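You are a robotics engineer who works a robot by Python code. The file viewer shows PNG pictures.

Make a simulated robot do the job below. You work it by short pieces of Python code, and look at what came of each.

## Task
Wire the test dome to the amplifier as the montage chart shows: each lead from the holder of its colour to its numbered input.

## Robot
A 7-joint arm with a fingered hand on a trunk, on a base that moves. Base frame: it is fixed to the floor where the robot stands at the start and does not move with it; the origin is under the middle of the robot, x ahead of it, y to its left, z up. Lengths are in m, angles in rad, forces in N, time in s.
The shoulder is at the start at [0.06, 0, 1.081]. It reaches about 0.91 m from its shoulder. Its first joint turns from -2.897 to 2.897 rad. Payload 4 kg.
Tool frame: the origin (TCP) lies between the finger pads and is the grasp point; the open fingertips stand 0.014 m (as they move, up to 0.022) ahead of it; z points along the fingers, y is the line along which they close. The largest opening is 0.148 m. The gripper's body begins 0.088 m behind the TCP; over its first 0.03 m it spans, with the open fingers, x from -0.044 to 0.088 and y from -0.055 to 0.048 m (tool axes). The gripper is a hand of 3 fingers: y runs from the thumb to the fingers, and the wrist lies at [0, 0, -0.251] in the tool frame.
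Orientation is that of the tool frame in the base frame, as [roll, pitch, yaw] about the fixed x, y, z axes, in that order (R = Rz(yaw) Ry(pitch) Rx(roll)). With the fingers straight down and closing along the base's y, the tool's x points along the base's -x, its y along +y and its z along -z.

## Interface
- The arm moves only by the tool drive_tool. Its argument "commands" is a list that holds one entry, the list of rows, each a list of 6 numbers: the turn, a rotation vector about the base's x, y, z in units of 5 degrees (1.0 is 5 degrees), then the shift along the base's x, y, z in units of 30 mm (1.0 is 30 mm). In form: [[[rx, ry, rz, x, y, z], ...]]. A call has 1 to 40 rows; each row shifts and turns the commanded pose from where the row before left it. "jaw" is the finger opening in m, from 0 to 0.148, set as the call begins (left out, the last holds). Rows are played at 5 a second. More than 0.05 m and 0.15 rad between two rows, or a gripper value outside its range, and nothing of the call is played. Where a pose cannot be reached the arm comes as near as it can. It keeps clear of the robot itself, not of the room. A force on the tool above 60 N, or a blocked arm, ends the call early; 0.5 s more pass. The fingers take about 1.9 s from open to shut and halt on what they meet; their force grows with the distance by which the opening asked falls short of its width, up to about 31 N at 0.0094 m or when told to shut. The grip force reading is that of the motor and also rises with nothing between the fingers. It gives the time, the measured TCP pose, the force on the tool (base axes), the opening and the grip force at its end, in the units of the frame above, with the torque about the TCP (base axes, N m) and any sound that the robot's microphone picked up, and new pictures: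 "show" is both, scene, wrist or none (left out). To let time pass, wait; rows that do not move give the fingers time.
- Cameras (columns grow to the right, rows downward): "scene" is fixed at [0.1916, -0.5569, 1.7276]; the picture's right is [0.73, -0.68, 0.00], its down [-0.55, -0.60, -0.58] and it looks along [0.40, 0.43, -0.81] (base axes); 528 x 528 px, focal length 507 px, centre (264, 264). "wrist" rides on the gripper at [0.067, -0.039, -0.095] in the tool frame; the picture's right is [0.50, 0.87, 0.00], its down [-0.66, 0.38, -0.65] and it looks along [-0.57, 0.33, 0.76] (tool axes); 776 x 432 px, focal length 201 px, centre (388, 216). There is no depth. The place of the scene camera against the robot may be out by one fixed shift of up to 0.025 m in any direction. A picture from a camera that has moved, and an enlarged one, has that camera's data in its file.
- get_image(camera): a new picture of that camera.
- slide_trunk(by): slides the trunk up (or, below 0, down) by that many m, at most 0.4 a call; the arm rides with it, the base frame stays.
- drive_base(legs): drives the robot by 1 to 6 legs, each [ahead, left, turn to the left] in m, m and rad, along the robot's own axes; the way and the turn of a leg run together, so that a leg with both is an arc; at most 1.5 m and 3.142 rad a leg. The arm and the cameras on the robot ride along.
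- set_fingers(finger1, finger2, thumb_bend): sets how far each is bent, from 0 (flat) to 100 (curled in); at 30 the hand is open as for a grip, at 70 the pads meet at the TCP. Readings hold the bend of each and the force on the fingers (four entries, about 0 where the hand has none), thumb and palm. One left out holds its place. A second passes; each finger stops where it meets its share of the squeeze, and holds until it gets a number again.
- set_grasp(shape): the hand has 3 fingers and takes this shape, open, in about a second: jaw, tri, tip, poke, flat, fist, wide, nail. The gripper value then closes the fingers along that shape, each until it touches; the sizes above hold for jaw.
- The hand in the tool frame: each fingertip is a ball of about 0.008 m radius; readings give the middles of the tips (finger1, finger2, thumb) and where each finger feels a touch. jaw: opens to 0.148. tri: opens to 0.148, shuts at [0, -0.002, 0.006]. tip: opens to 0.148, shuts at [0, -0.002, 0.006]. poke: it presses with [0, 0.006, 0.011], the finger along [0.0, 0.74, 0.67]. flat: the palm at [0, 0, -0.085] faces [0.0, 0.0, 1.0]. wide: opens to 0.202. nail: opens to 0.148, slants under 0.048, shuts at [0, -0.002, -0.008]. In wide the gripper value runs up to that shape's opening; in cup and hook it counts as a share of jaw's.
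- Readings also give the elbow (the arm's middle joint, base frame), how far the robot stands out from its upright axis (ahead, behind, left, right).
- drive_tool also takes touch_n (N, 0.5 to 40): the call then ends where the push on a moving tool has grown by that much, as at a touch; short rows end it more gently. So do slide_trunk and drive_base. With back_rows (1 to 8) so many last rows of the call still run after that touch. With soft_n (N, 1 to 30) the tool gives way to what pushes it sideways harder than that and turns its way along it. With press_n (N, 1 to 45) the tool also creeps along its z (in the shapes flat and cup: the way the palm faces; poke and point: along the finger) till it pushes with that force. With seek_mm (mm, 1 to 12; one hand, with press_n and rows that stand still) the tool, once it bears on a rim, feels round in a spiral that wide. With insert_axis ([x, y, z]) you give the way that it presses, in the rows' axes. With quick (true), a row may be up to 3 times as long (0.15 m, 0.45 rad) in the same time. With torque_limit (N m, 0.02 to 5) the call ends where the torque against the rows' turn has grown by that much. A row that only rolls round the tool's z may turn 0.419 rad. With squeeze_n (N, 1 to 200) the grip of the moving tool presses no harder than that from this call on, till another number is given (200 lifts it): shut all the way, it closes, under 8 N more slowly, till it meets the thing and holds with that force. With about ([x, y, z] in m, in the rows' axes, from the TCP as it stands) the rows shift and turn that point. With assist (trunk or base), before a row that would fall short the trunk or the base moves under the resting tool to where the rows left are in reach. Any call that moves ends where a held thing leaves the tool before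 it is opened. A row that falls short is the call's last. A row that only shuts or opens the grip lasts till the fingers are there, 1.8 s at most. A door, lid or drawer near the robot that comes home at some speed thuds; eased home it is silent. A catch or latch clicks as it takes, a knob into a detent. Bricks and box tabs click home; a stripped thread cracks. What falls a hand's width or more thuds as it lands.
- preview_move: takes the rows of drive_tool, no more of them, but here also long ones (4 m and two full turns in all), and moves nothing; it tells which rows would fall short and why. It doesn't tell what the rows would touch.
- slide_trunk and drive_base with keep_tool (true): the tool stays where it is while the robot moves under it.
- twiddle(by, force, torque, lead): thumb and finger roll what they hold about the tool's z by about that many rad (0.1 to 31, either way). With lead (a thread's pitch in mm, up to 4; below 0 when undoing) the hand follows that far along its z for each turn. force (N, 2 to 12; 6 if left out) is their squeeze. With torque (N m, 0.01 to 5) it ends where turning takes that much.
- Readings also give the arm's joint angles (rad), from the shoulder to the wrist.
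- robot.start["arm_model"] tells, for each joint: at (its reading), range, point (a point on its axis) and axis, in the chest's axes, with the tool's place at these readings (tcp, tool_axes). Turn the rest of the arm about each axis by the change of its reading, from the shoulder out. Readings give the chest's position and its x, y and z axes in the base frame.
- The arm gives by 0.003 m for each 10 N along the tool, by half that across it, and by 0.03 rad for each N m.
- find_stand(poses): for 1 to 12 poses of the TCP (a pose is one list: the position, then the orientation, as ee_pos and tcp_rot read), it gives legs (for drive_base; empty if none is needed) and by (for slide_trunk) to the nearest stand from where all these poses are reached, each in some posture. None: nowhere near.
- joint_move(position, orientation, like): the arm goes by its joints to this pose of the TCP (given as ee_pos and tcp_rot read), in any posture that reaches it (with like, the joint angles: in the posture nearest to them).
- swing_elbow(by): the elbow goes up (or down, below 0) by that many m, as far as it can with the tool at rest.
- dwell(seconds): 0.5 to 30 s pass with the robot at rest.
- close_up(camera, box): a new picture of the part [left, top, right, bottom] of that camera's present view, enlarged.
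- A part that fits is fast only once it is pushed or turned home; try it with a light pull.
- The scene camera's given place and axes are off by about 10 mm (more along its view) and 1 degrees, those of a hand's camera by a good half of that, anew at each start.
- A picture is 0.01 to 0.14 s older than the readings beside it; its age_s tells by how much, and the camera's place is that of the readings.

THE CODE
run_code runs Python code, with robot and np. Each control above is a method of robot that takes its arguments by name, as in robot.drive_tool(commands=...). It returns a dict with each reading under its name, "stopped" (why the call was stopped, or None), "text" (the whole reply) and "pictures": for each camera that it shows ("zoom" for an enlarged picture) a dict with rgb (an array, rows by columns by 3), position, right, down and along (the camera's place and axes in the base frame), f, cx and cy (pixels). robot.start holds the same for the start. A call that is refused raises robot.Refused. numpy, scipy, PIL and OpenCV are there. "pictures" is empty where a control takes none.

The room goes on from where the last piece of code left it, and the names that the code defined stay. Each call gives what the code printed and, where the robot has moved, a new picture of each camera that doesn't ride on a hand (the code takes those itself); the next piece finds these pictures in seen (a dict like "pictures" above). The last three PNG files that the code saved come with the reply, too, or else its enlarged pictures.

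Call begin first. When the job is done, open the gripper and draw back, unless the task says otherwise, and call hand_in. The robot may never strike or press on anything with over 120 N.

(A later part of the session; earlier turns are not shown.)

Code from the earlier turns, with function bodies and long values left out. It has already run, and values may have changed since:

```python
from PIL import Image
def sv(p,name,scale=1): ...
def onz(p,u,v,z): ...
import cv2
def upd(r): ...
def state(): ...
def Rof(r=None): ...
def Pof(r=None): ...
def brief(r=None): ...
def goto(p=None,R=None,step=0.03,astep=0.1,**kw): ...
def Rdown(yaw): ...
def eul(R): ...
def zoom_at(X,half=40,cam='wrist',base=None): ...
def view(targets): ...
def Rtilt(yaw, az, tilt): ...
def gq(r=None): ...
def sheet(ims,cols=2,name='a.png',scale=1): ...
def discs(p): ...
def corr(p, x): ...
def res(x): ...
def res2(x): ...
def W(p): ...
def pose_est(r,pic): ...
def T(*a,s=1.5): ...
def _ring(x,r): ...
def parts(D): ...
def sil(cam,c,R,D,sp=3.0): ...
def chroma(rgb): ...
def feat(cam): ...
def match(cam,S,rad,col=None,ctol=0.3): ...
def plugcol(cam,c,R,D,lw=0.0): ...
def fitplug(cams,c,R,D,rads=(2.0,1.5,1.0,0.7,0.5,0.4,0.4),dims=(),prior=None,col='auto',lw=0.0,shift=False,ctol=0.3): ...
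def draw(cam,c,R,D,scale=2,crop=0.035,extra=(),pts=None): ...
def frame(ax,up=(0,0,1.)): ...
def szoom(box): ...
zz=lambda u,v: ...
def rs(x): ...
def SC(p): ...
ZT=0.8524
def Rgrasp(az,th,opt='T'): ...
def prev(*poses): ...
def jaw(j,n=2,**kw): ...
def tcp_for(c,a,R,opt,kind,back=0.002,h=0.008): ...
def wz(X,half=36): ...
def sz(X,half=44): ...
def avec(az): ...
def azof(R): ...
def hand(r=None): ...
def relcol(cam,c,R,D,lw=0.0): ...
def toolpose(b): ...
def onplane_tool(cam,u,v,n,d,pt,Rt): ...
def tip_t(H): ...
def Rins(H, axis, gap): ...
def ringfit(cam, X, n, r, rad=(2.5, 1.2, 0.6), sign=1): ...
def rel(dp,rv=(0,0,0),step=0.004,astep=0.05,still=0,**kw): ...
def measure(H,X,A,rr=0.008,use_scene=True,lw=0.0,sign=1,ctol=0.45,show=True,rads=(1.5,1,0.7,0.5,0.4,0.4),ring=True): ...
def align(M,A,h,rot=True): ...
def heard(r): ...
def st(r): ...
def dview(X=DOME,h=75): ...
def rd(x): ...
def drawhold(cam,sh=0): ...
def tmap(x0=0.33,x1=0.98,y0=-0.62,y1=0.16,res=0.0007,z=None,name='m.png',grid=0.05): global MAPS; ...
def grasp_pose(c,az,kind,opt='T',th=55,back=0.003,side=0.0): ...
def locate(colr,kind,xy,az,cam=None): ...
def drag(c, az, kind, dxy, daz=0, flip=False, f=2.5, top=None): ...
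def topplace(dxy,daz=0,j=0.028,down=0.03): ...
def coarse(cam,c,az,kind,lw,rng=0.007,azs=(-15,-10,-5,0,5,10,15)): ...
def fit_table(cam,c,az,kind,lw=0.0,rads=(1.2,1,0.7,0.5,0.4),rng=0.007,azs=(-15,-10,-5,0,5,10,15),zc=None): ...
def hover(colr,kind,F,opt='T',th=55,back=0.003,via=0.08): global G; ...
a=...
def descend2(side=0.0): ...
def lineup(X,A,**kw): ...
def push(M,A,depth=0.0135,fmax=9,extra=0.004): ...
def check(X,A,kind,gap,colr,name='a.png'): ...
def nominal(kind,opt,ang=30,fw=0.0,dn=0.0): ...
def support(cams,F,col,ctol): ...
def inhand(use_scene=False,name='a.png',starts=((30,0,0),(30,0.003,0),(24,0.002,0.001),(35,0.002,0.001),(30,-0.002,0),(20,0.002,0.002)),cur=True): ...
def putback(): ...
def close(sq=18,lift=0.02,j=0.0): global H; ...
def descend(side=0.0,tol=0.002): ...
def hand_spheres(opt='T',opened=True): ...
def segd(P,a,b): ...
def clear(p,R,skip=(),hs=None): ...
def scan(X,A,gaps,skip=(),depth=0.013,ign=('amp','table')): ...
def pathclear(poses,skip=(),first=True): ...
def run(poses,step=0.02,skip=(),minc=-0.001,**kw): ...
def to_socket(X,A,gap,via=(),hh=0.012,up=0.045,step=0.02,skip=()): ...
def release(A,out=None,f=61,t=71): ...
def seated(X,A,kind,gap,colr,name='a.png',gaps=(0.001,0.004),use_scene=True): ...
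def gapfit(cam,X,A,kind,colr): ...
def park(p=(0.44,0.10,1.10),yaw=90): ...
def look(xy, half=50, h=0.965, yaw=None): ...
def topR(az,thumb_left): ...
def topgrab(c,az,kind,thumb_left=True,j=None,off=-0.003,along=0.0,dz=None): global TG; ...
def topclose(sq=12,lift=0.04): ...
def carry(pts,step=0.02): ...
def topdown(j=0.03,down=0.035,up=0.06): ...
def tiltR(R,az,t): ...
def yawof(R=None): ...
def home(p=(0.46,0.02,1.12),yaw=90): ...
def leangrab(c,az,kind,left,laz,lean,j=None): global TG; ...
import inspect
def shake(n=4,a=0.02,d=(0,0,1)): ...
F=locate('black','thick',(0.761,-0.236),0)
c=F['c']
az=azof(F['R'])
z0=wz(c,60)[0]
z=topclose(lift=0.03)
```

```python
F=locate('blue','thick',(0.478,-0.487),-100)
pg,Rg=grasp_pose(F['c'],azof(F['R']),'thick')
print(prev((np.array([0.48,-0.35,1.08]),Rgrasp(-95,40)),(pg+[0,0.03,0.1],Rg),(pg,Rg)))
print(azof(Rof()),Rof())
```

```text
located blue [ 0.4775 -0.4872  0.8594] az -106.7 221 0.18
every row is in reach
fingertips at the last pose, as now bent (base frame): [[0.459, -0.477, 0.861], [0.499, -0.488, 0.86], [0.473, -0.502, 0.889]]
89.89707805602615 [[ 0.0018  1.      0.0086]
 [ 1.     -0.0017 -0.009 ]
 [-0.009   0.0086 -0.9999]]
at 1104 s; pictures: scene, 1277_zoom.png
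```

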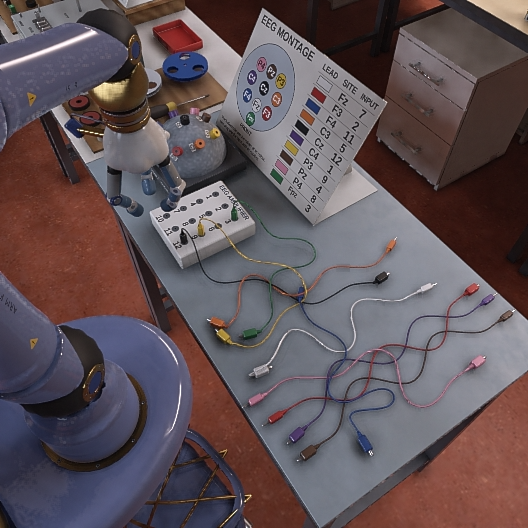

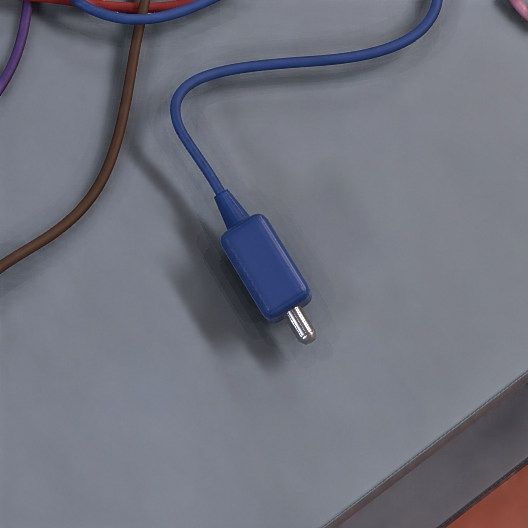

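```python
run([(np.array([0.48,-0.35,1.08]),Rgrasp(-95,40))],step=0.03)
hover('blue','thick',F)
descend()
close(sq=20,j=0.005)
inhand(name='b.png');brief()
```

```text
every row is in reach
path [('table', 208, 0), ('p_12', 218, 0), ('p_9', 230, 0), ('amp', 243, 0)]
every row is in reach
t=1112 pos [0.4854, -0.4601, 0.8912] rot [-2.183, 0.004, 2.844] F [0.6, 0.0, -0.1] M [-0.02, 0.0, -0.04] q [-0.164, 0.85, -0.417, 2.107, -1.066, 0.742, -0.419] stopped: None
wrist [ 0.4767 -0.4901  0.8596] az -105.7 89 0.11 diff [-0.8257 -2.921   0.1078] cam-ee [ 0.2054 -2.4505 -0.3389]
touch dz -0.9 xy [-0.6514  3.0868] [0.1, 0.5, 0.0, 0.0, 0.0, 0.1] [-0.2, 0.4, 1.4] [None, [-0.0223, 0.0187, 0.0111], None]
w 0.0173 gf 20.3 bend [69.0, 68.0, 67.0] ff [15.2, 14.4, 0.0, 0.1, 9.4, 0.0] F [0.2, 0.5, -0.9] 
  tips [[0.012, 0.0042, 0.003], [-0.0129, 0.0049, 0.0043], [0.0003, -0.0068, 0.0017]] 
  touch [[0.0068, 0.003, 0.002], [-0.0078, 0.0048, 0.0035], [-0.0004, -0.0025, 0.0042]]
w 0.0174 gf 20.5 bend [69.0, 68.0, 67.0] ff [17.0, 16.0, 0.0, 0.1, 7.9, 0.0] F [1.1, -1.1, -0.2] 
  tips [[0.0124, 0.0039, 0.0032], [-0.0129, 0.0049, 0.0043], [0.0, -0.0073, 0.0015]] 
  touch [[0.0068, 0.0032, 0.0029], [-0.0084, 0.0055, 0.0046], [0.0001, -0.0029, 0.004]]
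inhand [1.6068 9.2962 6.6748] [ 0.0238 -0.5438  0.8389] fw 0.6 dn 11.5 ang 33.0 support 26 rms 0.12
t=1118 pos [0.4769, -0.4848, 0.8894] rot [-2.177, -0.005, 2.867] F [1.1, -1.1, -0.2] M [0.02, -0.03, 0.04] q [-0.141, 0.866, -0.463, 2.126, -1.143, 0.681, -0.4] stopped: None
at 1118 s; pictures: scene, a.png, b.png
```

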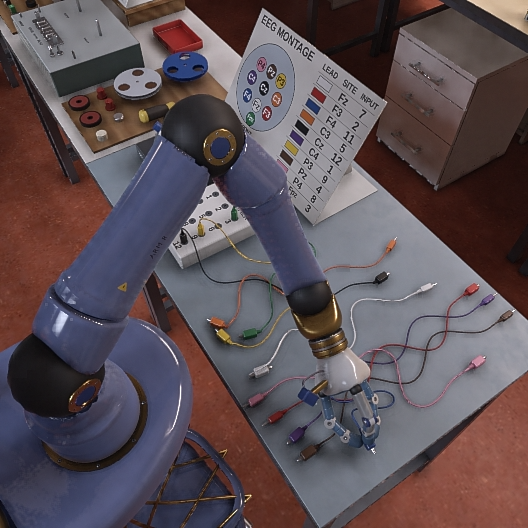

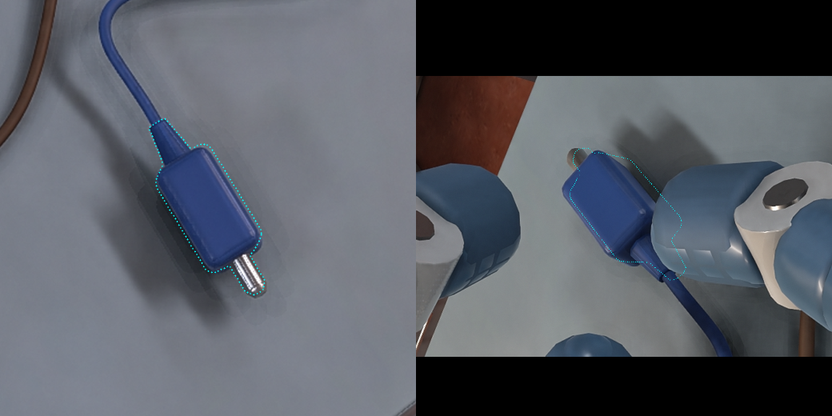

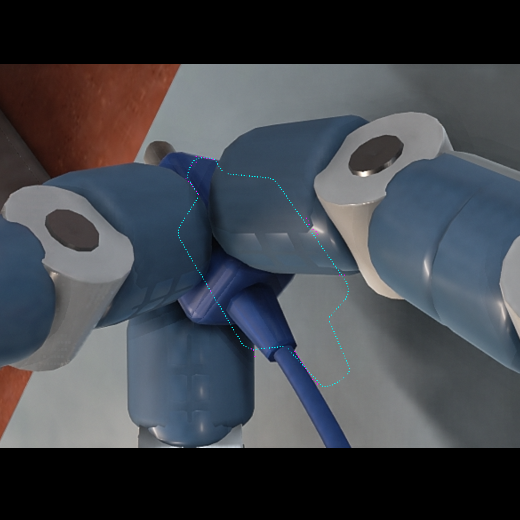

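```python
z0=wz(Pof(),40)[0]
r=upd(robot.dwell(seconds=3));hand()
rel([0,0,0.05],step=0.01);hand()
z1=wz(Pof(),40)[0]
sheet([z0,z1,sz(Pof(),30)],3,'a.png',0.9)
```

```text
w 0.0173 gf 19.8 bend [69.0, 68.0, 67.0] ff [19.0, 18.0, 0.0, 0.0, 6.7, 0.0] F [0.3, -0.4, 0.4] 
  tips [[0.0124, 0.0039, 0.0032], [-0.0129, 0.0049, 0.0043], [0.0, -0.0073, 0.0015]] 
  touch [[0.0069, 0.0039, 0.0028], [-0.0079, 0.0058, 0.0041], [-0.0001, -0.0019, 0.0045]]
w 0.0166 gf 19.9 bend [69.0, 68.0, 67.0] ff [19.5, 18.7, 0.0, 0.0, 5.9, 0.0] F [-0.2, -1.4, -0.9] 
  tips [[0.0124, 0.0039, 0.0032], [-0.0139, 0.0058, 0.0047], [0.0001, -0.0073, 0.0025]] 
  touch [[0.0067, 0.0031, 0.0025], [-0.0076, 0.0058, 0.004], [0.0002, -0.0017, 0.0052]]
at 1123 s; pictures: scene
```

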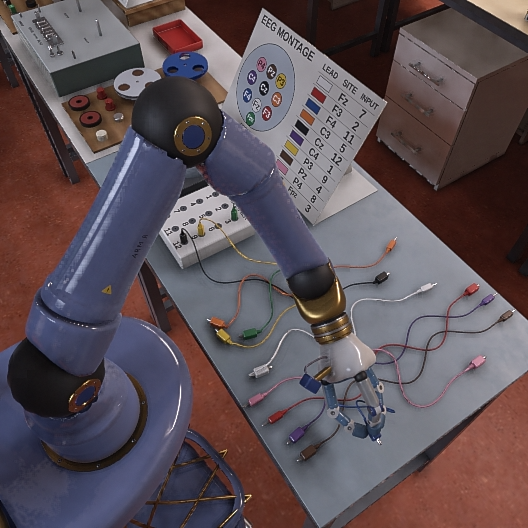

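```python
sheet([z0,z1,sz(Pof(),30)],3,'c.png',0.9)
import os; print(os.getcwd(), os.listdir('.')[-5:])
```

```text
/workdir/runs/start0 ['plugfit.py', 'pics', 'm.png', 'b.png', 'tip.png']
at 1123 s; pictures: none, as the robot has not moved
```

View /workdir/runs/start0/c.png

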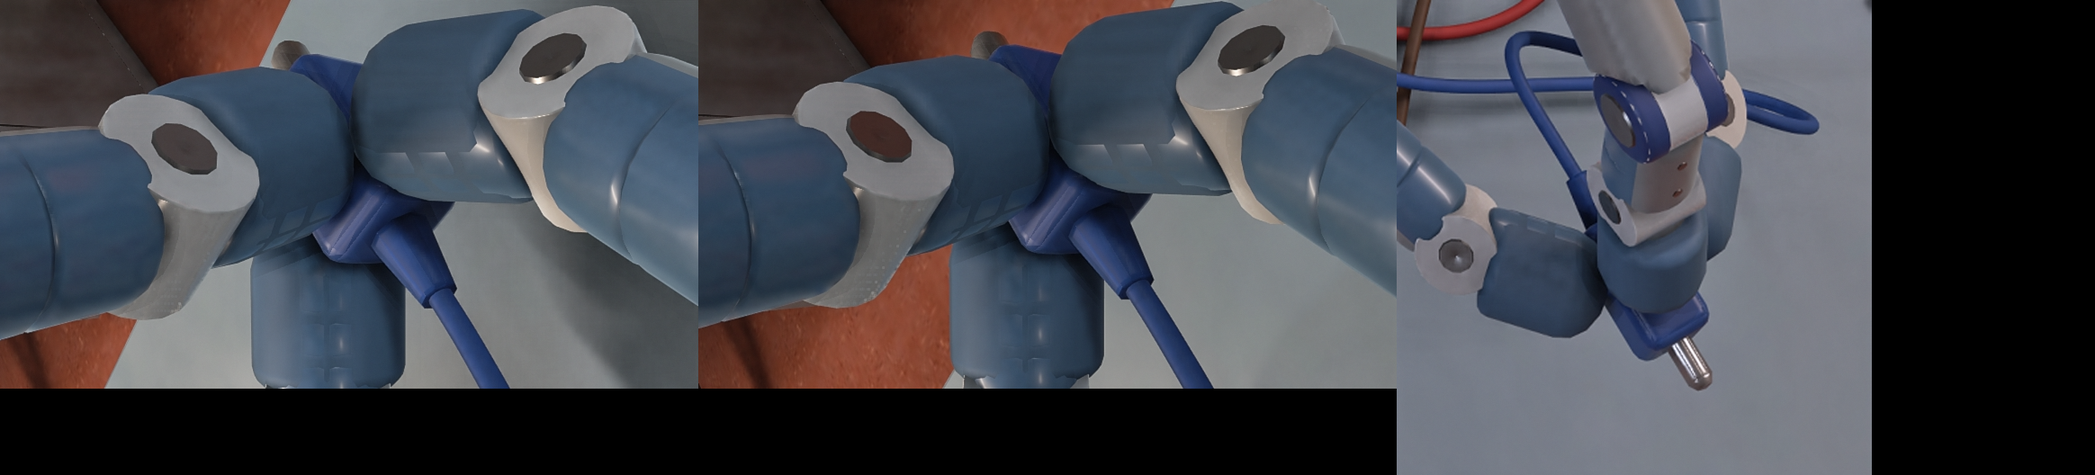

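```python
print(Image.open('c.png').size, os.path.getsize('c.png'), z0['rgb'].shape, z1['rgb'].shape)
```

```text
(2095, 475) 872505 (432, 776, 3) (432, 776, 3)
at 1123 s; pictures: none, as the robot has not moved
```

```python
def sheet(ims,cols=2,name='a.png',scale=1):
    ims=[np.asarray(i['rgb'] if isinstance(i,dict) else i).astype(np.uint8) for i in ims]
    h=max(i.shape[0] for i in ims);rows=(len(ims)+cols-1)//cols
    ws=[max(ims[k].shape[1] for k in range(c,len(ims),cols)) for c in range(min(cols,len(ims)))];xs=np.r_[0,np.cumsum(ws)]
    M=np.zeros((rows*h,xs[-1],3),np.uint8)
    for k,i in enumerate(ims): M[(k//cols)*h:(k//cols)*h+i.shape[0],xs[k%cols]:xs[k%cols]+i.shape[1]]=i
    im=Image.fromarray(M);scale=min(scale,1800/im.width,1800/im.height)
    if scale!=1: im=im.resize((int(im.width*scale),int(im.height*scale)),Image.LANCZOS)
    im.save(name)
R=Rgrasp(-60,75)
run([(np.array((0.52,-0.43,1.10)),Rgrasp(-90,62)),(np.array((0.58,-0.33,1.27)),R)],step=0.025);brief();hand()
ims=[szoom([270,255,340,325])]
for z_ in (1.33,1.36):
    run([(np.array((0.59,-0.30,z_)),R)],step=0.01);ims.append(szoom([270,255,340,325]))
sheet(ims,3,'a.png',0.9);hand()
```

```text
every row is in reach
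path [('table', 83, 0), ('p_3', 285, 0), ('p_9', 286, 0), ('amp', 287, 0)]
t=1127 pos [0.5794, -0.3274, 1.2713] rot [-1.835, 0.005, -2.615] F [-0.9, 0.3, -0.4] M [0.01, -0.03, -0.01] q [-0.565, -0.126, -0.298, 2.22, -1.491, 1.246, -1.089] stopped: None
w 0.017 gf 19.8 bend [69.0, 68.0, 67.0] ff [19.5, 19.1, 0.1, 0.0, 3.9, 0.0] F [-0.9, 0.3, -0.4] 
  tips [[0.0124, 0.0039, 0.0032], [-0.0139, 0.0058, 0.0047], [-0.0005, -0.0081, 0.0018]] 
  touch [[0.0068, 0.004, 0.0033], [-0.0079, 0.0058, 0.0042], [-0.0004, -0.0016, 0.0047]]
every row is in reach
path [('chart', 369, 0), ('p_12', 380, 0), ('p_9', 384, 0), ('table', 400, 0)]
every row is in reach
path [('chart', 377, 0), ('p_12', 423, 0), ('p_9', 426, 0), ('p_3', 433, 0)]
w 0.0172 gf 19.9 bend [69.0, 68.0, 67.0] ff [20.3, 20.0, 0.0, 0.0, 3.1, 0.1] F [-0.3, 0.8, -0.1] 
  tips [[0.0124, 0.0039, 0.0032], [-0.0139, 0.0058, 0.0047], [-0.0005, -0.0081, 0.0018]] 
  touch [[0.0073, 0.0036, 0.0028], [-0.0086, 0.0063, 0.0043], [-0.0006, -0.0018, 0.0049]]
at 1131 s; pictures: scene, a.png
```

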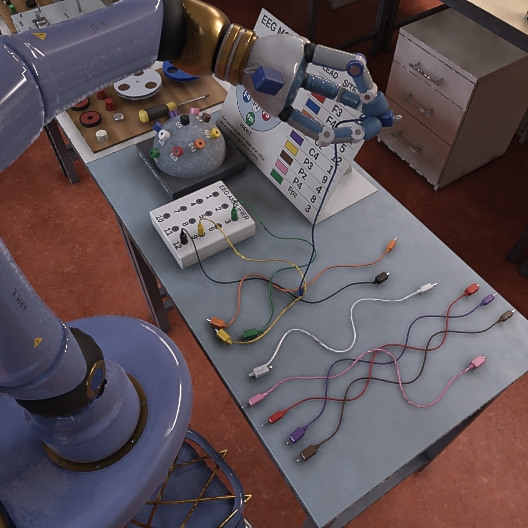

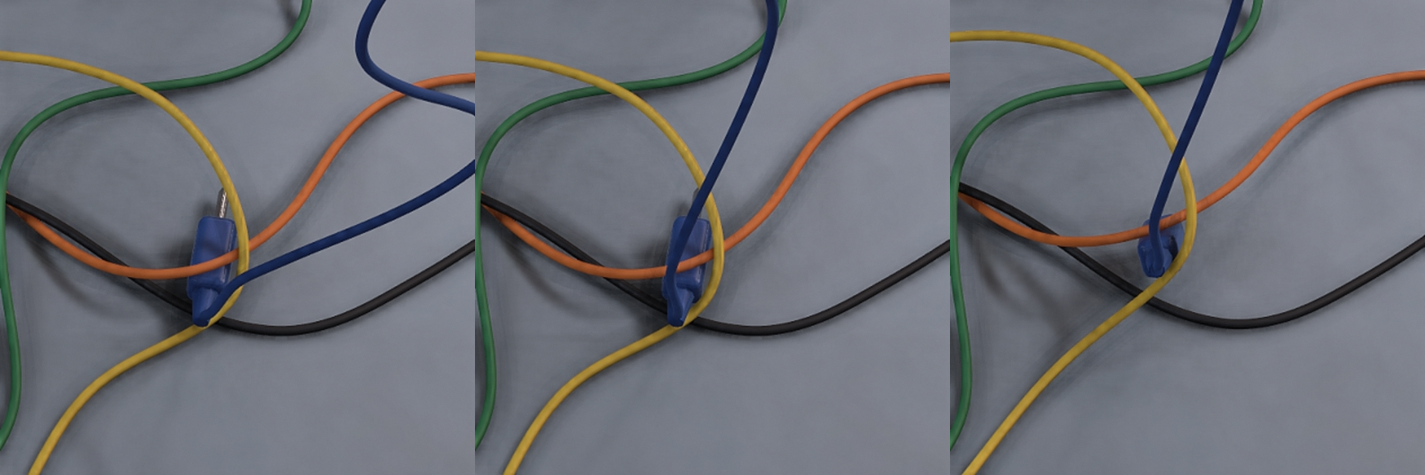

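```python
ims=[]
for p in [(0.55,-0.36,1.36),(0.52,-0.40,1.365),(0.51,-0.41,1.39)]:
    run([(np.array(p),R)],step=0.01);ims.append(szoom([265,255,335,325]))
sheet(ims,3,'a.png',0.9);hand()
```

```text
every row is in reach
path [('chart', 400, 0), ('p_12', 451, 0), ('p_9', 454, 0), ('p_3', 461, 0)]
every row is in reach
path [('chart', 448, 0), ('p_12', 474, 0), ('p_9', 479, 0), ('table', 484, 0)]
every row is in reach
path [('table', 492, 0), ('chart', 492, 0), ('p_12', 501, 0), ('p_9', 507, 0)]
w 0.0167 gf 20.3 bend [69.0, 68.0, 67.0] ff [20.1, 20.4, 0.0, 0.0, 2.3, 0.0] F [1.1, 0.2, -0.1] 
  tips [[0.0124, 0.0039, 0.0032], [-0.0117, 0.0056, 0.0036], [-0.0005, -0.0081, 0.0018]] 
  touch [[0.0062, 0.0046, 0.0039], [-0.0074, 0.0058, 0.0039], [-0.0008, -0.0012, 0.0045]]
at 1139 s; pictures: scene, a.png
```

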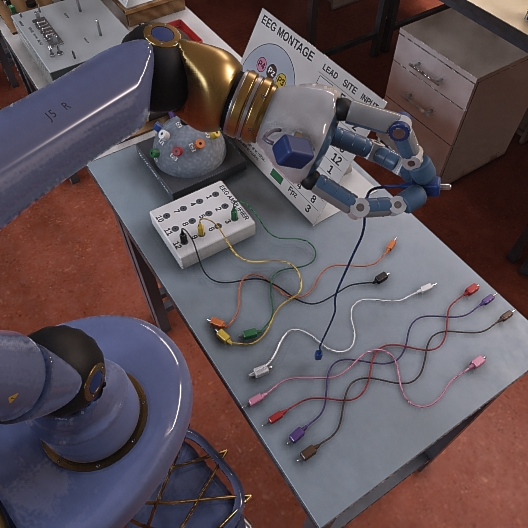

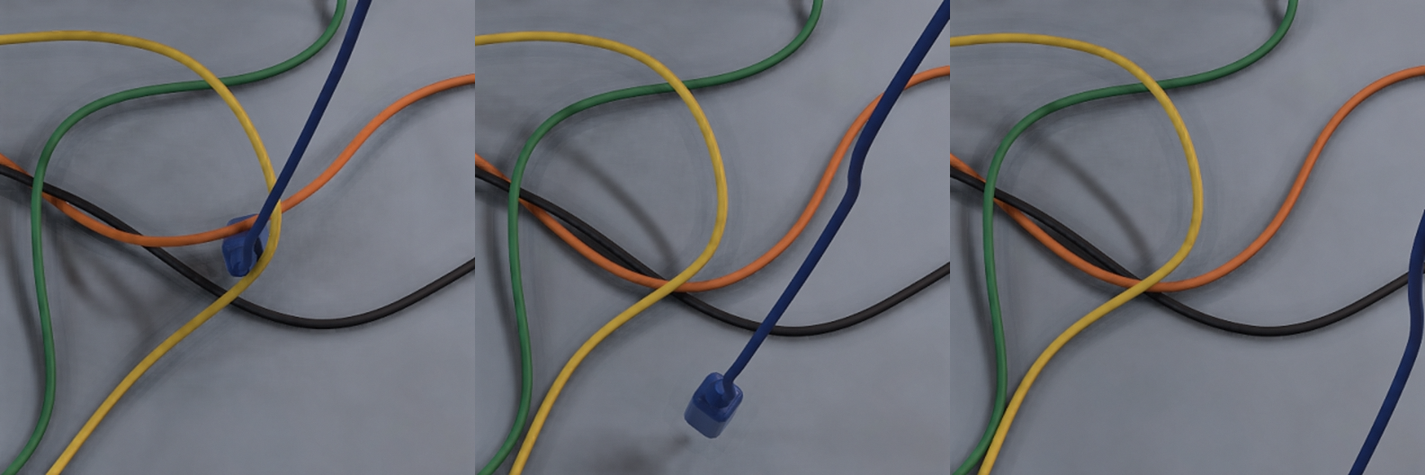

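```python
run([(np.array((0.55,-0.40,1.43)),R),(np.array((0.84,-0.385,1.43)),R)],step=0.015);jaw(0.005,5);brief();hand()
w=W(robot.get_image(camera='wrist')['pictures']['wrist'])
sheet([szoom([370,200,490,320]),w],2,'a.png')
```

```text
every row is in reach
path [('chart', 360, 1), ('table', 518, 0), ('p_12', 529, 0), ('p_9', 535, 0)]
t=1150 pos [0.8419, -0.3841, 1.4313] rot [-1.833, 0.004, -2.616] F [-0.8, -0.2, 0.7] M [0.0, 0.01, 0.03] q [-0.131, 0.756, -0.398, 0.49, -0.799, 1.152, -2.105] stopped: None
w 0.0164 gf 19.7 bend [69.0, 68.0, 67.0] ff [19.9, 20.0, 0.0, 0.0, 2.5, 0.0] F [-0.8, -0.2, 0.7] 
  tips [[0.0122, 0.005, 0.0041], [-0.0117, 0.0056, 0.0036], [0.0006, -0.0058, 0.0028]] 
  touch [[0.0066, 0.0044, 0.0026], [-0.0076, 0.0056, 0.0038], [0.0003, -0.0019, 0.0053]]
at 1152 s; pictures: scene, a.png
```

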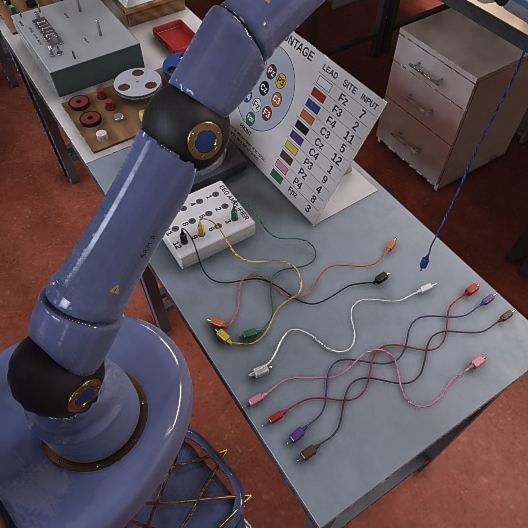

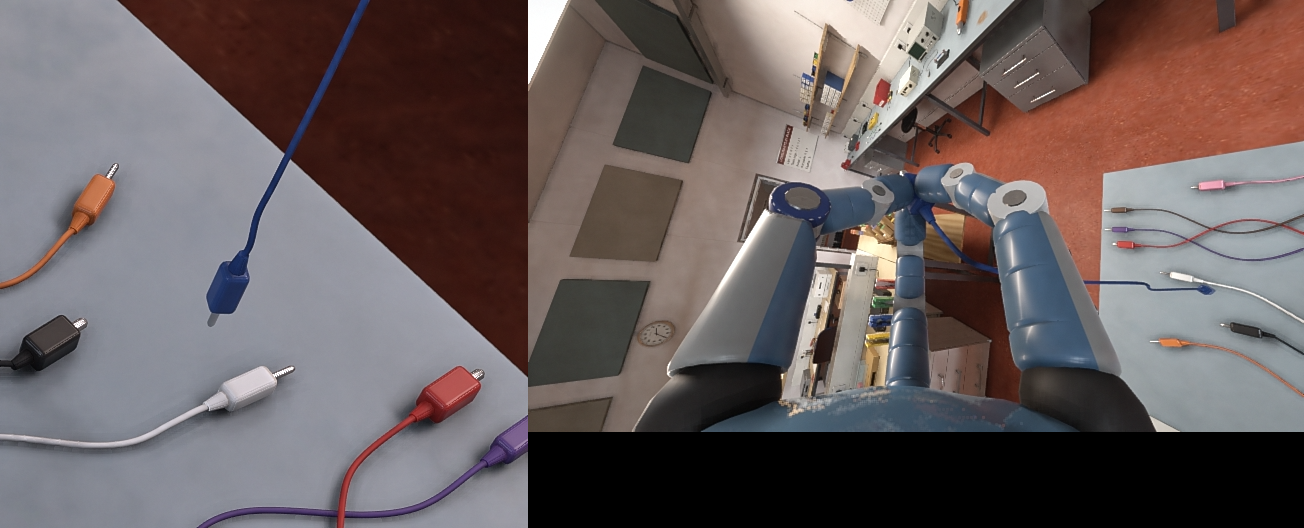

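```python
zs=SC(szoom([370,200,490,320]))
def tri2(c1,u1,c2,u2):
    A=np.zeros((3,3));b=np.zeros(3);L=[]
    for c,u in ((c1,u1),(c2,u2)):
        d=c['along']+np.array(c['right'])*(u[0]-c['cx'])/c['f']+np.array(c['down'])*(u[1]-c['cy'])/c['f'];d/=np.linalg.norm(d)
        Mx=np.eye(3)-np.outer(d,d);A+=Mx;b+=Mx@c['position'];L.append((Mx,np.array(c['position'])))
    X=np.linalg.solve(A,b);return X,[np.linalg.norm(Mx@(X-p)) for Mx,p in L]
print(tri2(zs,(228,287),w,(1206-528,290)))
```

```text
(array([ 0.7776, -0.3524,  0.9439]), [np.float64(0.0004885296626686474), np.float64(0.0004885296626687314)])
at 1154 s; pictures: 1333_zoom.png
```

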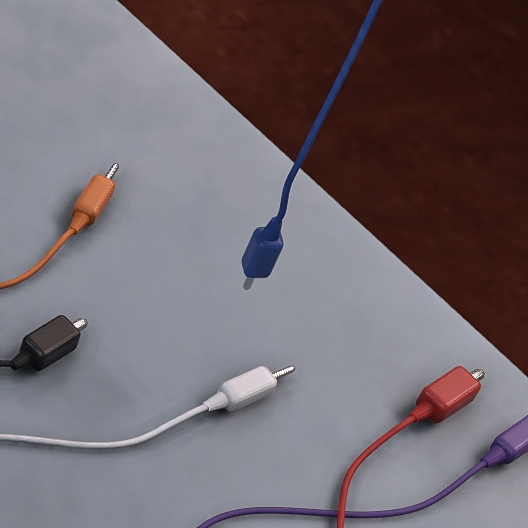

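```python
upd(robot.dwell(seconds=8));hand()
def bluepos(z):
    im=np.asarray(z['rgb']).astype(int);m=((im[...,2]-im[...,0])>45)&(im[...,2]>70)&(im[...,0]<80)
    m=cv2.morphologyEx(m.astype(np.uint8),cv2.MORPH_OPEN,np.ones((13,13),np.uint8));ys,xs=np.nonzero(m);return xs.mean(),ys.mean()
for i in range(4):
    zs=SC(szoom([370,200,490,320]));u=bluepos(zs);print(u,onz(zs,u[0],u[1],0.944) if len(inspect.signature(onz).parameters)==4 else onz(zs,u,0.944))
sv(zs,'a.png')
```

```text
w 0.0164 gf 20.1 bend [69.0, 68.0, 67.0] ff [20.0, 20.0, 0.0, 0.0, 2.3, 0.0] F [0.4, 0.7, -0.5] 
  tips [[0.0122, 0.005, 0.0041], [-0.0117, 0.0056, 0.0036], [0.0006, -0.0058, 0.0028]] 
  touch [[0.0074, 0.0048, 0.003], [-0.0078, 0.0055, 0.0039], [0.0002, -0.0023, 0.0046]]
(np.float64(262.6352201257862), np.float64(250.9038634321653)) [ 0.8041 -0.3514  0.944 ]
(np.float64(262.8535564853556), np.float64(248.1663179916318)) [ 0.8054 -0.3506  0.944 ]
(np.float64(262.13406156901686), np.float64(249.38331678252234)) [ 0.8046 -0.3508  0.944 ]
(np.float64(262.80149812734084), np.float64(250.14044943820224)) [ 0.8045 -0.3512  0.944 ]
at 1162 s; pictures: scene, a.png
```

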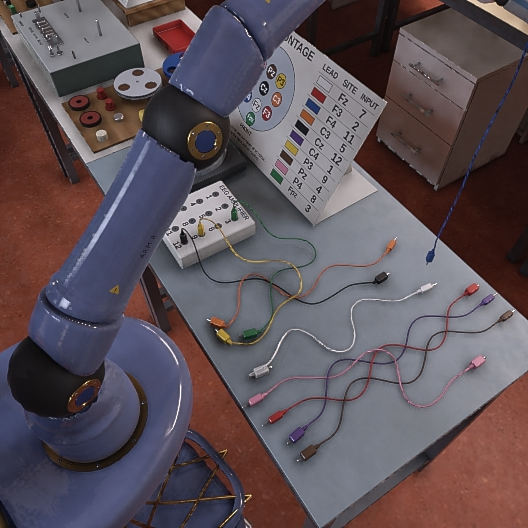

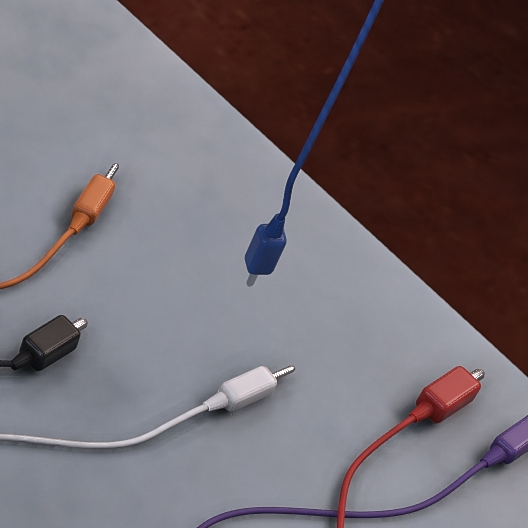

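```python
run([(np.array((0.912,-0.35,1.40)),R)],step=0.006);jaw(0.005,5)
run([(np.array((0.912,-0.35,1.364)),R),(np.array((0.87,-0.352,1.345)),R),(np.array((0.82,-0.355,1.32)),R)],step=0.008)
a=szoom([370,200,490,320])
pg,Rg=grasp_pose([0.47,-0.48,0],-115,'thick')
run([(np.array((0.74,-0.37,1.28)),Rgrasp(-75,72)),(np.array((0.60,-0.41,1.16)),Rgrasp(-100,62)),(np.array((0.50,-0.46,1.0)),Rg),(pg+[0,0,0.035],Rg)],step=0.02);hand();brief()
sheet([a,szoom([370,200,490,320])],2,'a.png')
```

```text
would fall short: row 1 (row 1: the arm is stretched; short by 0.071 m and 0.0 rad; no clear posture reaches the last pose from here; it does with the base 0.1 m ahead and 0.0 to the left; it does with the tool turned by [-0.279, -0.262, 0.367] rad about the base axes; with assist the robot looks for a place from which the rows are in reach)
Traceback (most recent call last):
  File "code126", line 1, in <module>
    run([(np.array((0.912,-0.35,1.40)),R)],step=0.006);jaw(0.005,5)
    ~~~^^^^^^^^^^^^^^^^^^^^^^^^^^^^^^^^^^^^^^^^^^^^^^^
  File "code69", line 13, in run
    if not txt.startswith('every'): raise Exception('reach')
                                    ^^^^^^^^^^^^^^^^^^^^^^^^
Exception: reach
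at 1162 s; pictures: scene
```

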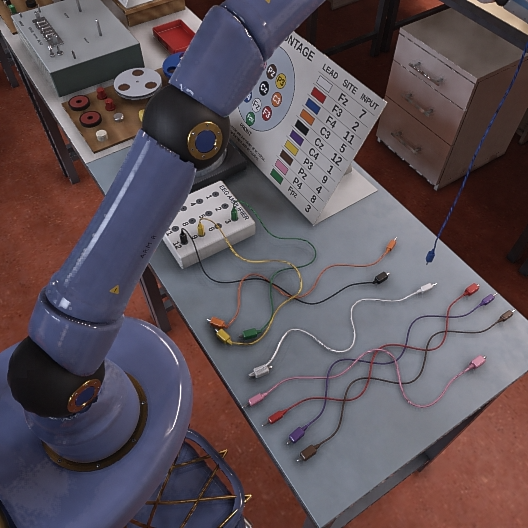

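```python
R=Rgrasp(-25,78)
run([(np.array((0.87,-0.35,1.41)),R),(np.array((0.922,-0.322,1.395)),R)],step=0.006);upd(robot.dwell(seconds=4))
a=szoom([370,200,490,320])
run([(np.array((0.922,-0.322,1.364)),R),(np.array((0.88,-0.325,1.345)),R),(np.array((0.83,-0.335,1.32)),R)],step=0.008)
b=szoom([370,200,490,320])
pg,Rg=grasp_pose([0.47,-0.48,0],-115,'thick')
run([(np.array((0.74,-0.36,1.28)),Rgrasp(-55,72)),(np.array((0.60,-0.41,1.16)),Rgrasp(-95,62)),(np.array((0.50,-0.46,1.0)),Rg),(pg+[0,0,0.035],Rg)],step=0.02);hand();brief()
sheet([a,b,szoom([370,200,490,320])],3,'a.png')
```

```text
every row is in reach
path [('chart', 295, 1), ('p_3', 510, 1), ('table', 517, 1), ('p_9', 532, 1)]
every row is in reach
path [('chart', 257, 2), ('table', 442, 2), ('p_3', 443, 2), ('p_9', 455, 2)]
every row is in reach
path [('table', 34, 3), ('chart', 260, 0), ('amp', 270, 3), ('p_3', 272, 3)]
w 0.0162 gf 19.7 bend [69.0, 68.0, 67.0] ff [19.9, 19.9, 0.0, 0.0, 1.2, 0.0] F [0.6, -0.6, -0.1] 
  tips [[0.0113, 0.0051, 0.0039], [-0.0117, 0.0056, 0.0036], [-0.0001, -0.0069, 0.0025]] 
  touch [[0.0073, 0.0049, 0.003], [-0.008, 0.0059, 0.0035], [-0.0003, -0.0013, 0.0054]]
t=1187 pos [0.4701, -0.4773, 0.908] rot [-2.182, 0.003, 2.707] F [0.6, -0.6, -0.1] M [-0.03, 0.02, 0.0] q [-0.501, 1.094, -0.942, 2.056, -0.218, 0.56, -1.119] stopped: None
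at 1187 s; pictures: scene, a.png
```

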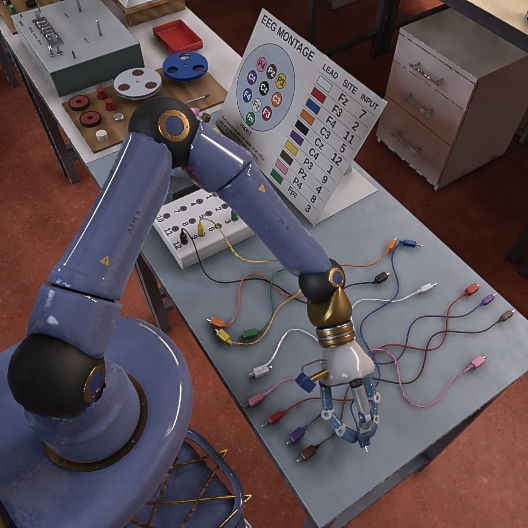

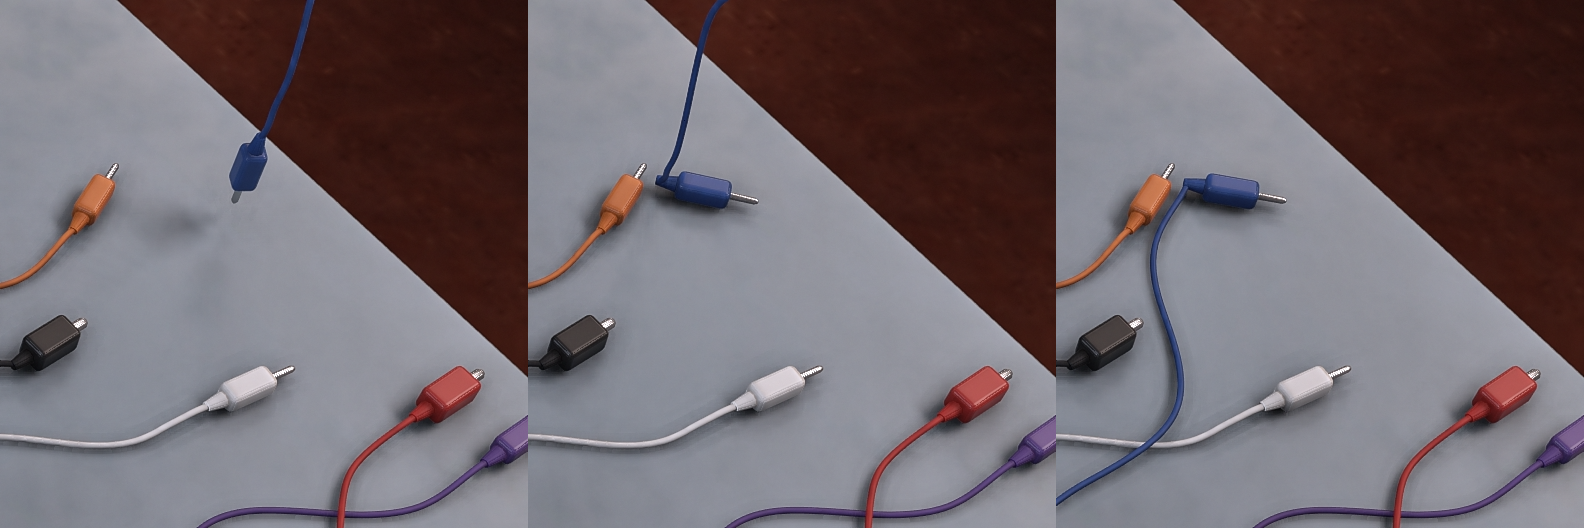

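```python
ims=[]
for p in [(0.42,-0.52,0.94),(0.39,-0.545,0.94),(0.37,-0.56,0.94)]:
    run([(np.array(p),Rg)],step=0.008);ims.append(szoom([350,220,450,320]))
sheet(ims,3,'a.png')
```

```text
every row is in reach
path [('table', 38, 0), ('amp', 276, 0), ('p_3', 279, 0), ('p_9', 285, 0)]
every row is in reach
path [('table', 66, 0), ('amp', 334, 0), ('p_9', 337, 0), ('p_3', 339, 0)]
every row is in reach
path [('table', 67, 0), ('amp', 358, 0), ('p_9', 360, 0), ('p_12', 363, 0)]
at 1193 s; pictures: scene, a.png
```

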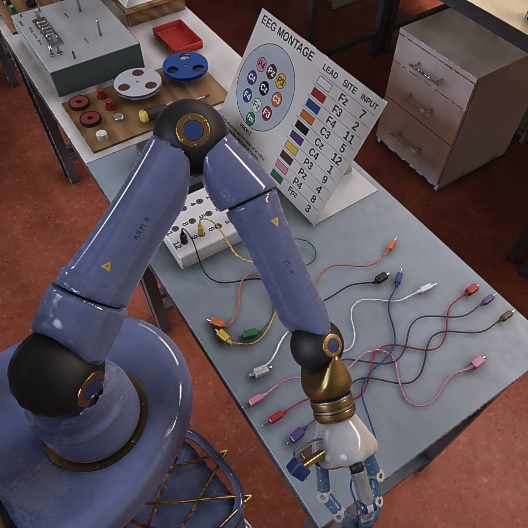

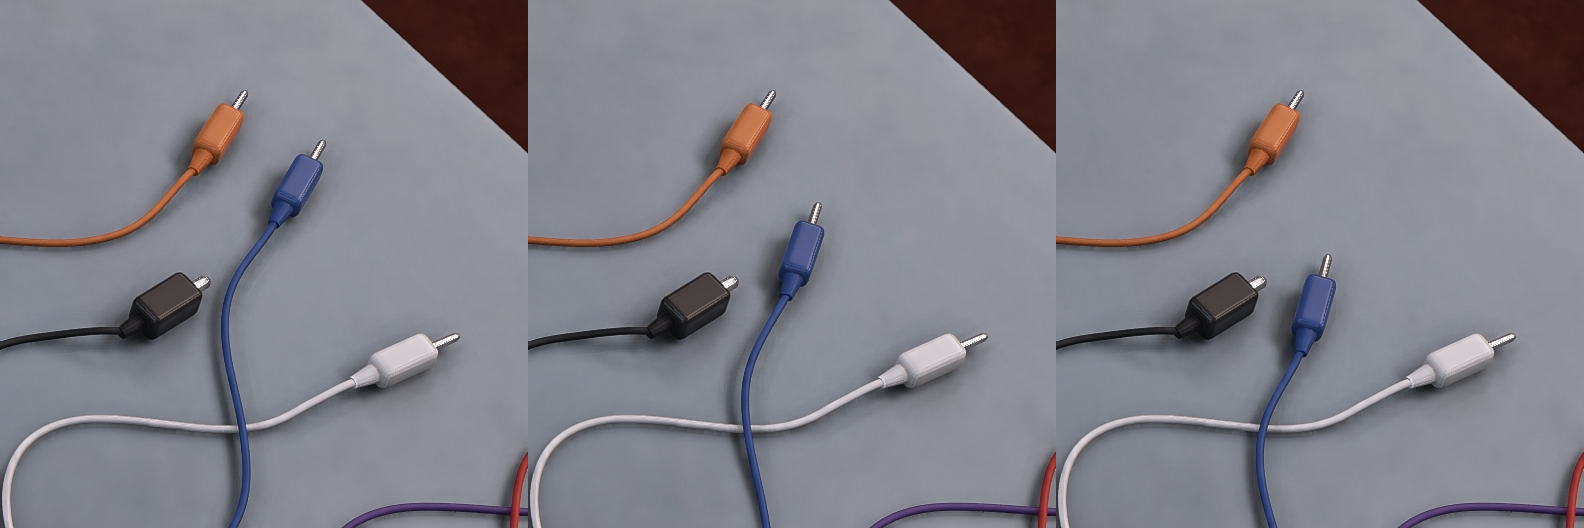

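```python
pg,Rg=grasp_pose([0.44,-0.485,0],-120,'thick')
run([(pg+[0,0,0.05],Rg),(pg+[0,0,0.02],Rg)],step=0.012)
r=rel([0,0,-0.022],step=0.0015,touch_n=2.2);st(r);rel([0,0,0.002]);jaw(0.034,5)
rel([0,0,0.03],step=0.006);rel([0,0,0.09],step=0.02)
home((0.42,-0.05,1.15))
tmap(0.34,0.94,-0.58,0.08,0.0006)
```

```text
every row is in reach
path [('table', 19, 1), ('amp', 277, 1), ('p_3', 283, 1), ('p_9', 288, 1)]
[0.4416, -0.4821, 0.8711] Fm None [20.5, 20.5, 0.1, 0.0, 1.0, 0.0] None []
t=1209 pos [0.4199, -0.0486, 1.1503] rot [-3.138, 0.004, 1.569] F [-0.2, -0.2, 0.7] M [-0.01, 0.02, 0.0] q [-0.55, -0.206, -0.03, 2.094, -0.007, 1.255, 0.536] stopped: None
at 1209 s; pictures: scene, m.png
```

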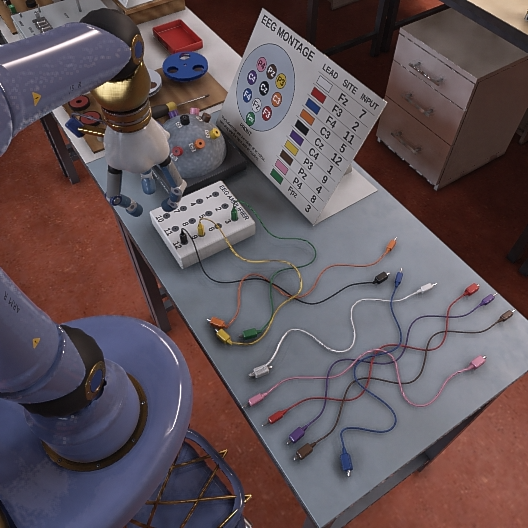

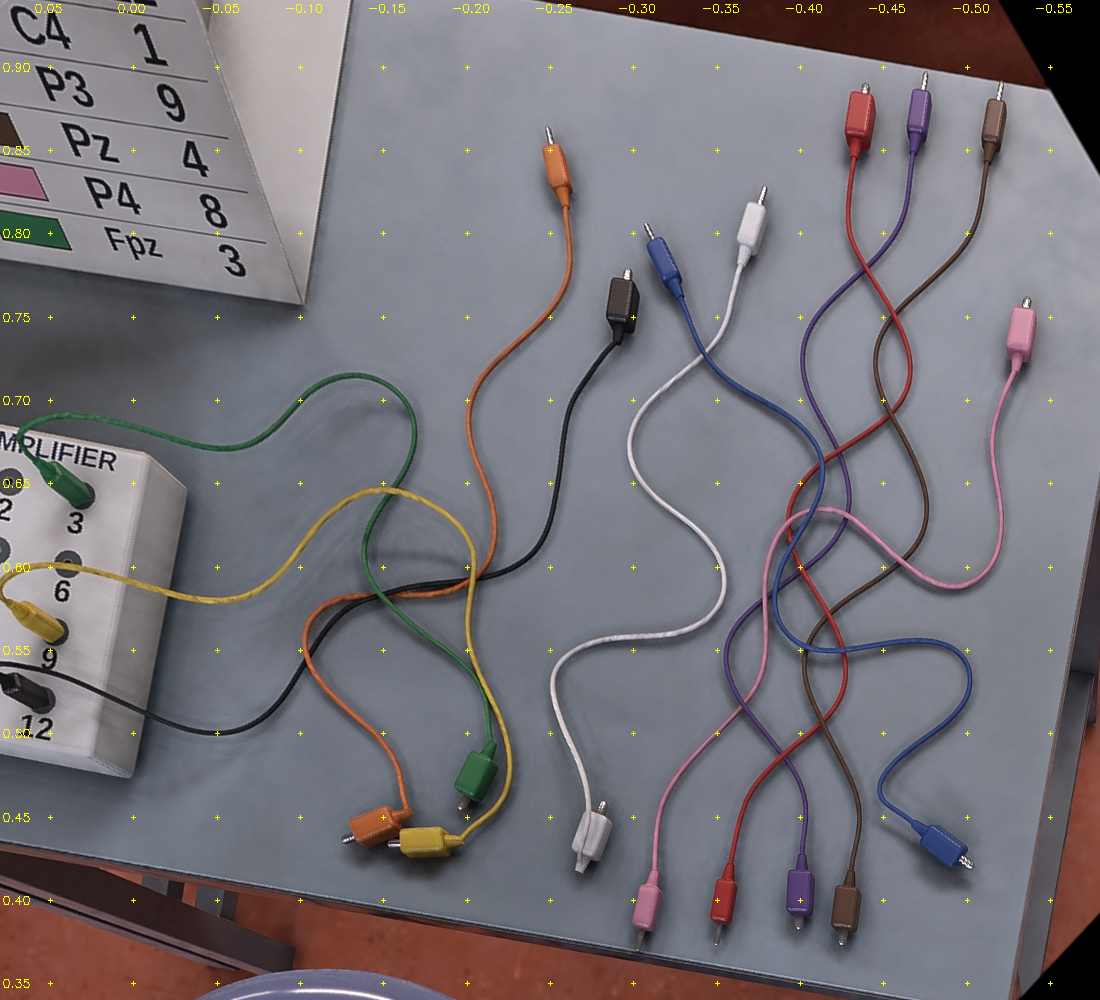

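```python
F=locate('yellow','thick',(0.435,-0.175),92)
c=F['c'];az=azof(F['R'])
for a in (az,az+8,az+15):
    R=topR(a,False);p=np.array([c[0],c[1],ZT+0.0145])
    print(a,prev((np.array([0.45,-0.15,1.05]),Rdown(10)),(p+[0,0,0.07],R),(p,R)).split('\n')[0])
sheet([F['im'],sz(c,40)],2,'a.png')
```

```text
located yellow [ 0.4344 -0.1754  0.8596] az 93.3 201 0.11
93.3066622164375 every row is in reach
101.3066622164375 every row is in reach
108.3066622164375 every row is in reach
at 1209 s; pictures: scene, a.png
```

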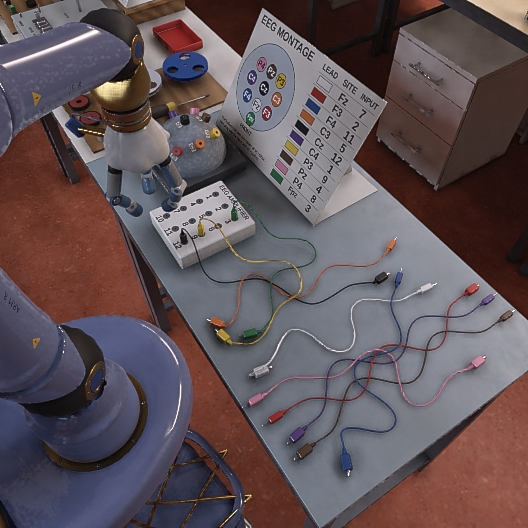

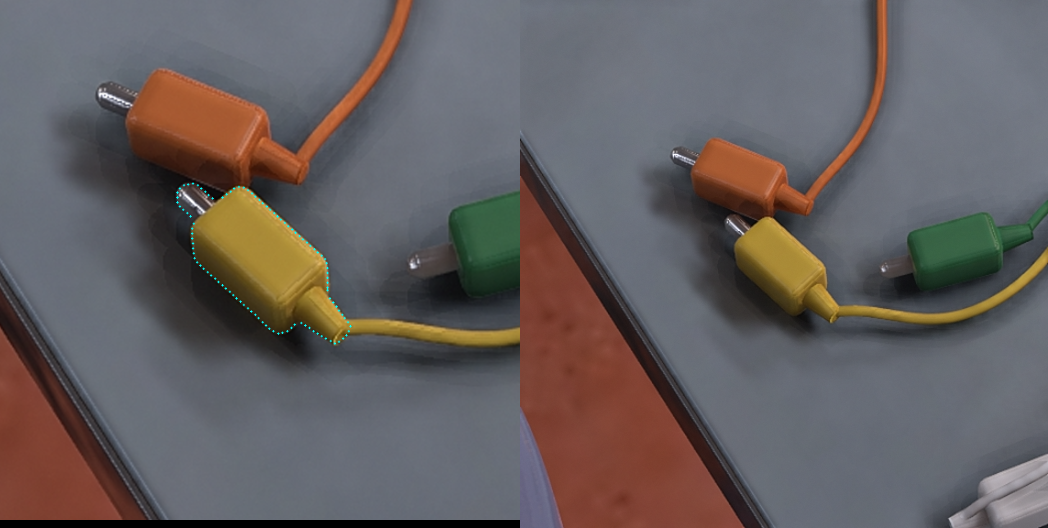

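```python
run([(np.array([0.45,-0.15,1.05]),Rdown(10))],step=0.03)
topgrab(c,az+6,'thick',thumb_left=False,along=-0.002,dz=0.002)
z0=wz(c,60)[0]
z=topclose(lift=0.03);brief()
sheet([z0,z],2,'a.png',0.8)
```

```text
every row is in reach
path [('table', 183, 0), ('p_12', 193, 0), ('p_9', 201, 0), ('amp', 210, 0)]
every row is in reach
down [ 0.0136 -0.3959  0.9   ] [0.1, 0.0, 0.0, 0.1, 0.0, 0.0] None
w 0.0167 gf 12.0 bend [67.0, 70.0, 65.0] ff [10.2, 7.7, 0.0, 0.0, 11.1, 0.0] F [0.1, 0.5, 0.3] 
  tips [[0.0115, 0.0094, 0.0055], [-0.0077, 0.0071, 0.0035], [0.0006, -0.0176, 0.0065]] 
  touch [[0.0086, 0.0068, 0.0058], [-0.0066, 0.0018, 0.0062], [-0.0023, -0.0124, 0.0059]]
t=1226 pos [0.4299, -0.1783, 0.8986] rot [3.14, 0.002, -1.406] F [0.1, 0.5, 0.3] M [-0.01, 0.0, -0.01] q [-0.349, 0.278, -0.325, 2.56, 0.279, 0.332, 2.758] stopped: None
at 1226 s; pictures: scene, a.png
```

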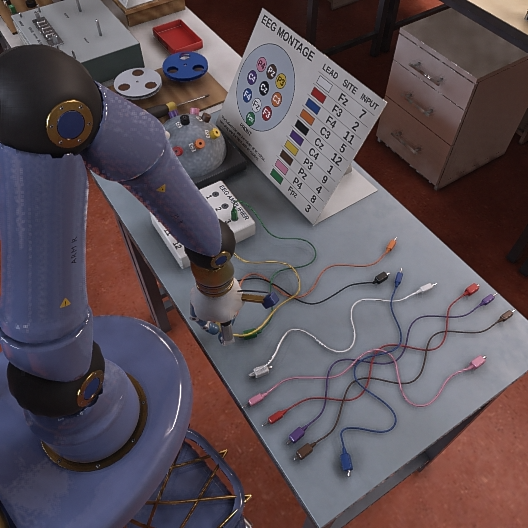

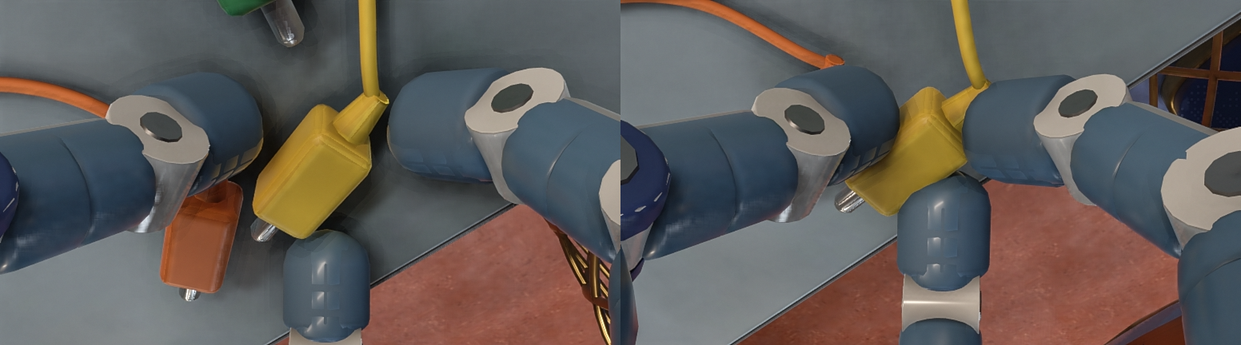

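```python
carry([(0.45,-0.20,0.97,140),(0.56,-0.25,1.04,210),(0.70,-0.24,1.03,270),(0.79,-0.19,0.97,310),(0.805,-0.178,0.91,318)],step=0.02);hand();brief()
tmap(0.40,0.94,-0.42,0.10,0.0007)
```

```text
every row is in reach
path [('chart', 26, 4), ('table', 39, 0), ('amp', 168, 0), ('p_3', 185, 4)]
w 0.0159 gf 11.3 bend [68.0, 70.0, 65.0] ff [10.0, 8.8, 0.0, 0.1, 12.7, 0.0] F [-0.3, 0.3, 0.2] 
  tips [[0.0106, 0.0075, 0.005], [-0.0077, 0.0071, 0.0035], [0.0006, -0.0176, 0.0065]] 
  touch [[0.007, 0.005, 0.0058], [-0.0071, 0.0018, 0.0059], [-0.0019, -0.0124, 0.0059]]
t=1238 pos [0.8064, -0.18, 0.9097] rot [-3.14, 0.0, 2.408] F [-0.3, 0.3, 0.2] M [0.01, 0.0, -0.01] q [0.045, 1.122, 0.141, 0.824, -0.14, 1.204, -0.757] stopped: None
at 1238 s; pictures: scene, m.png
```

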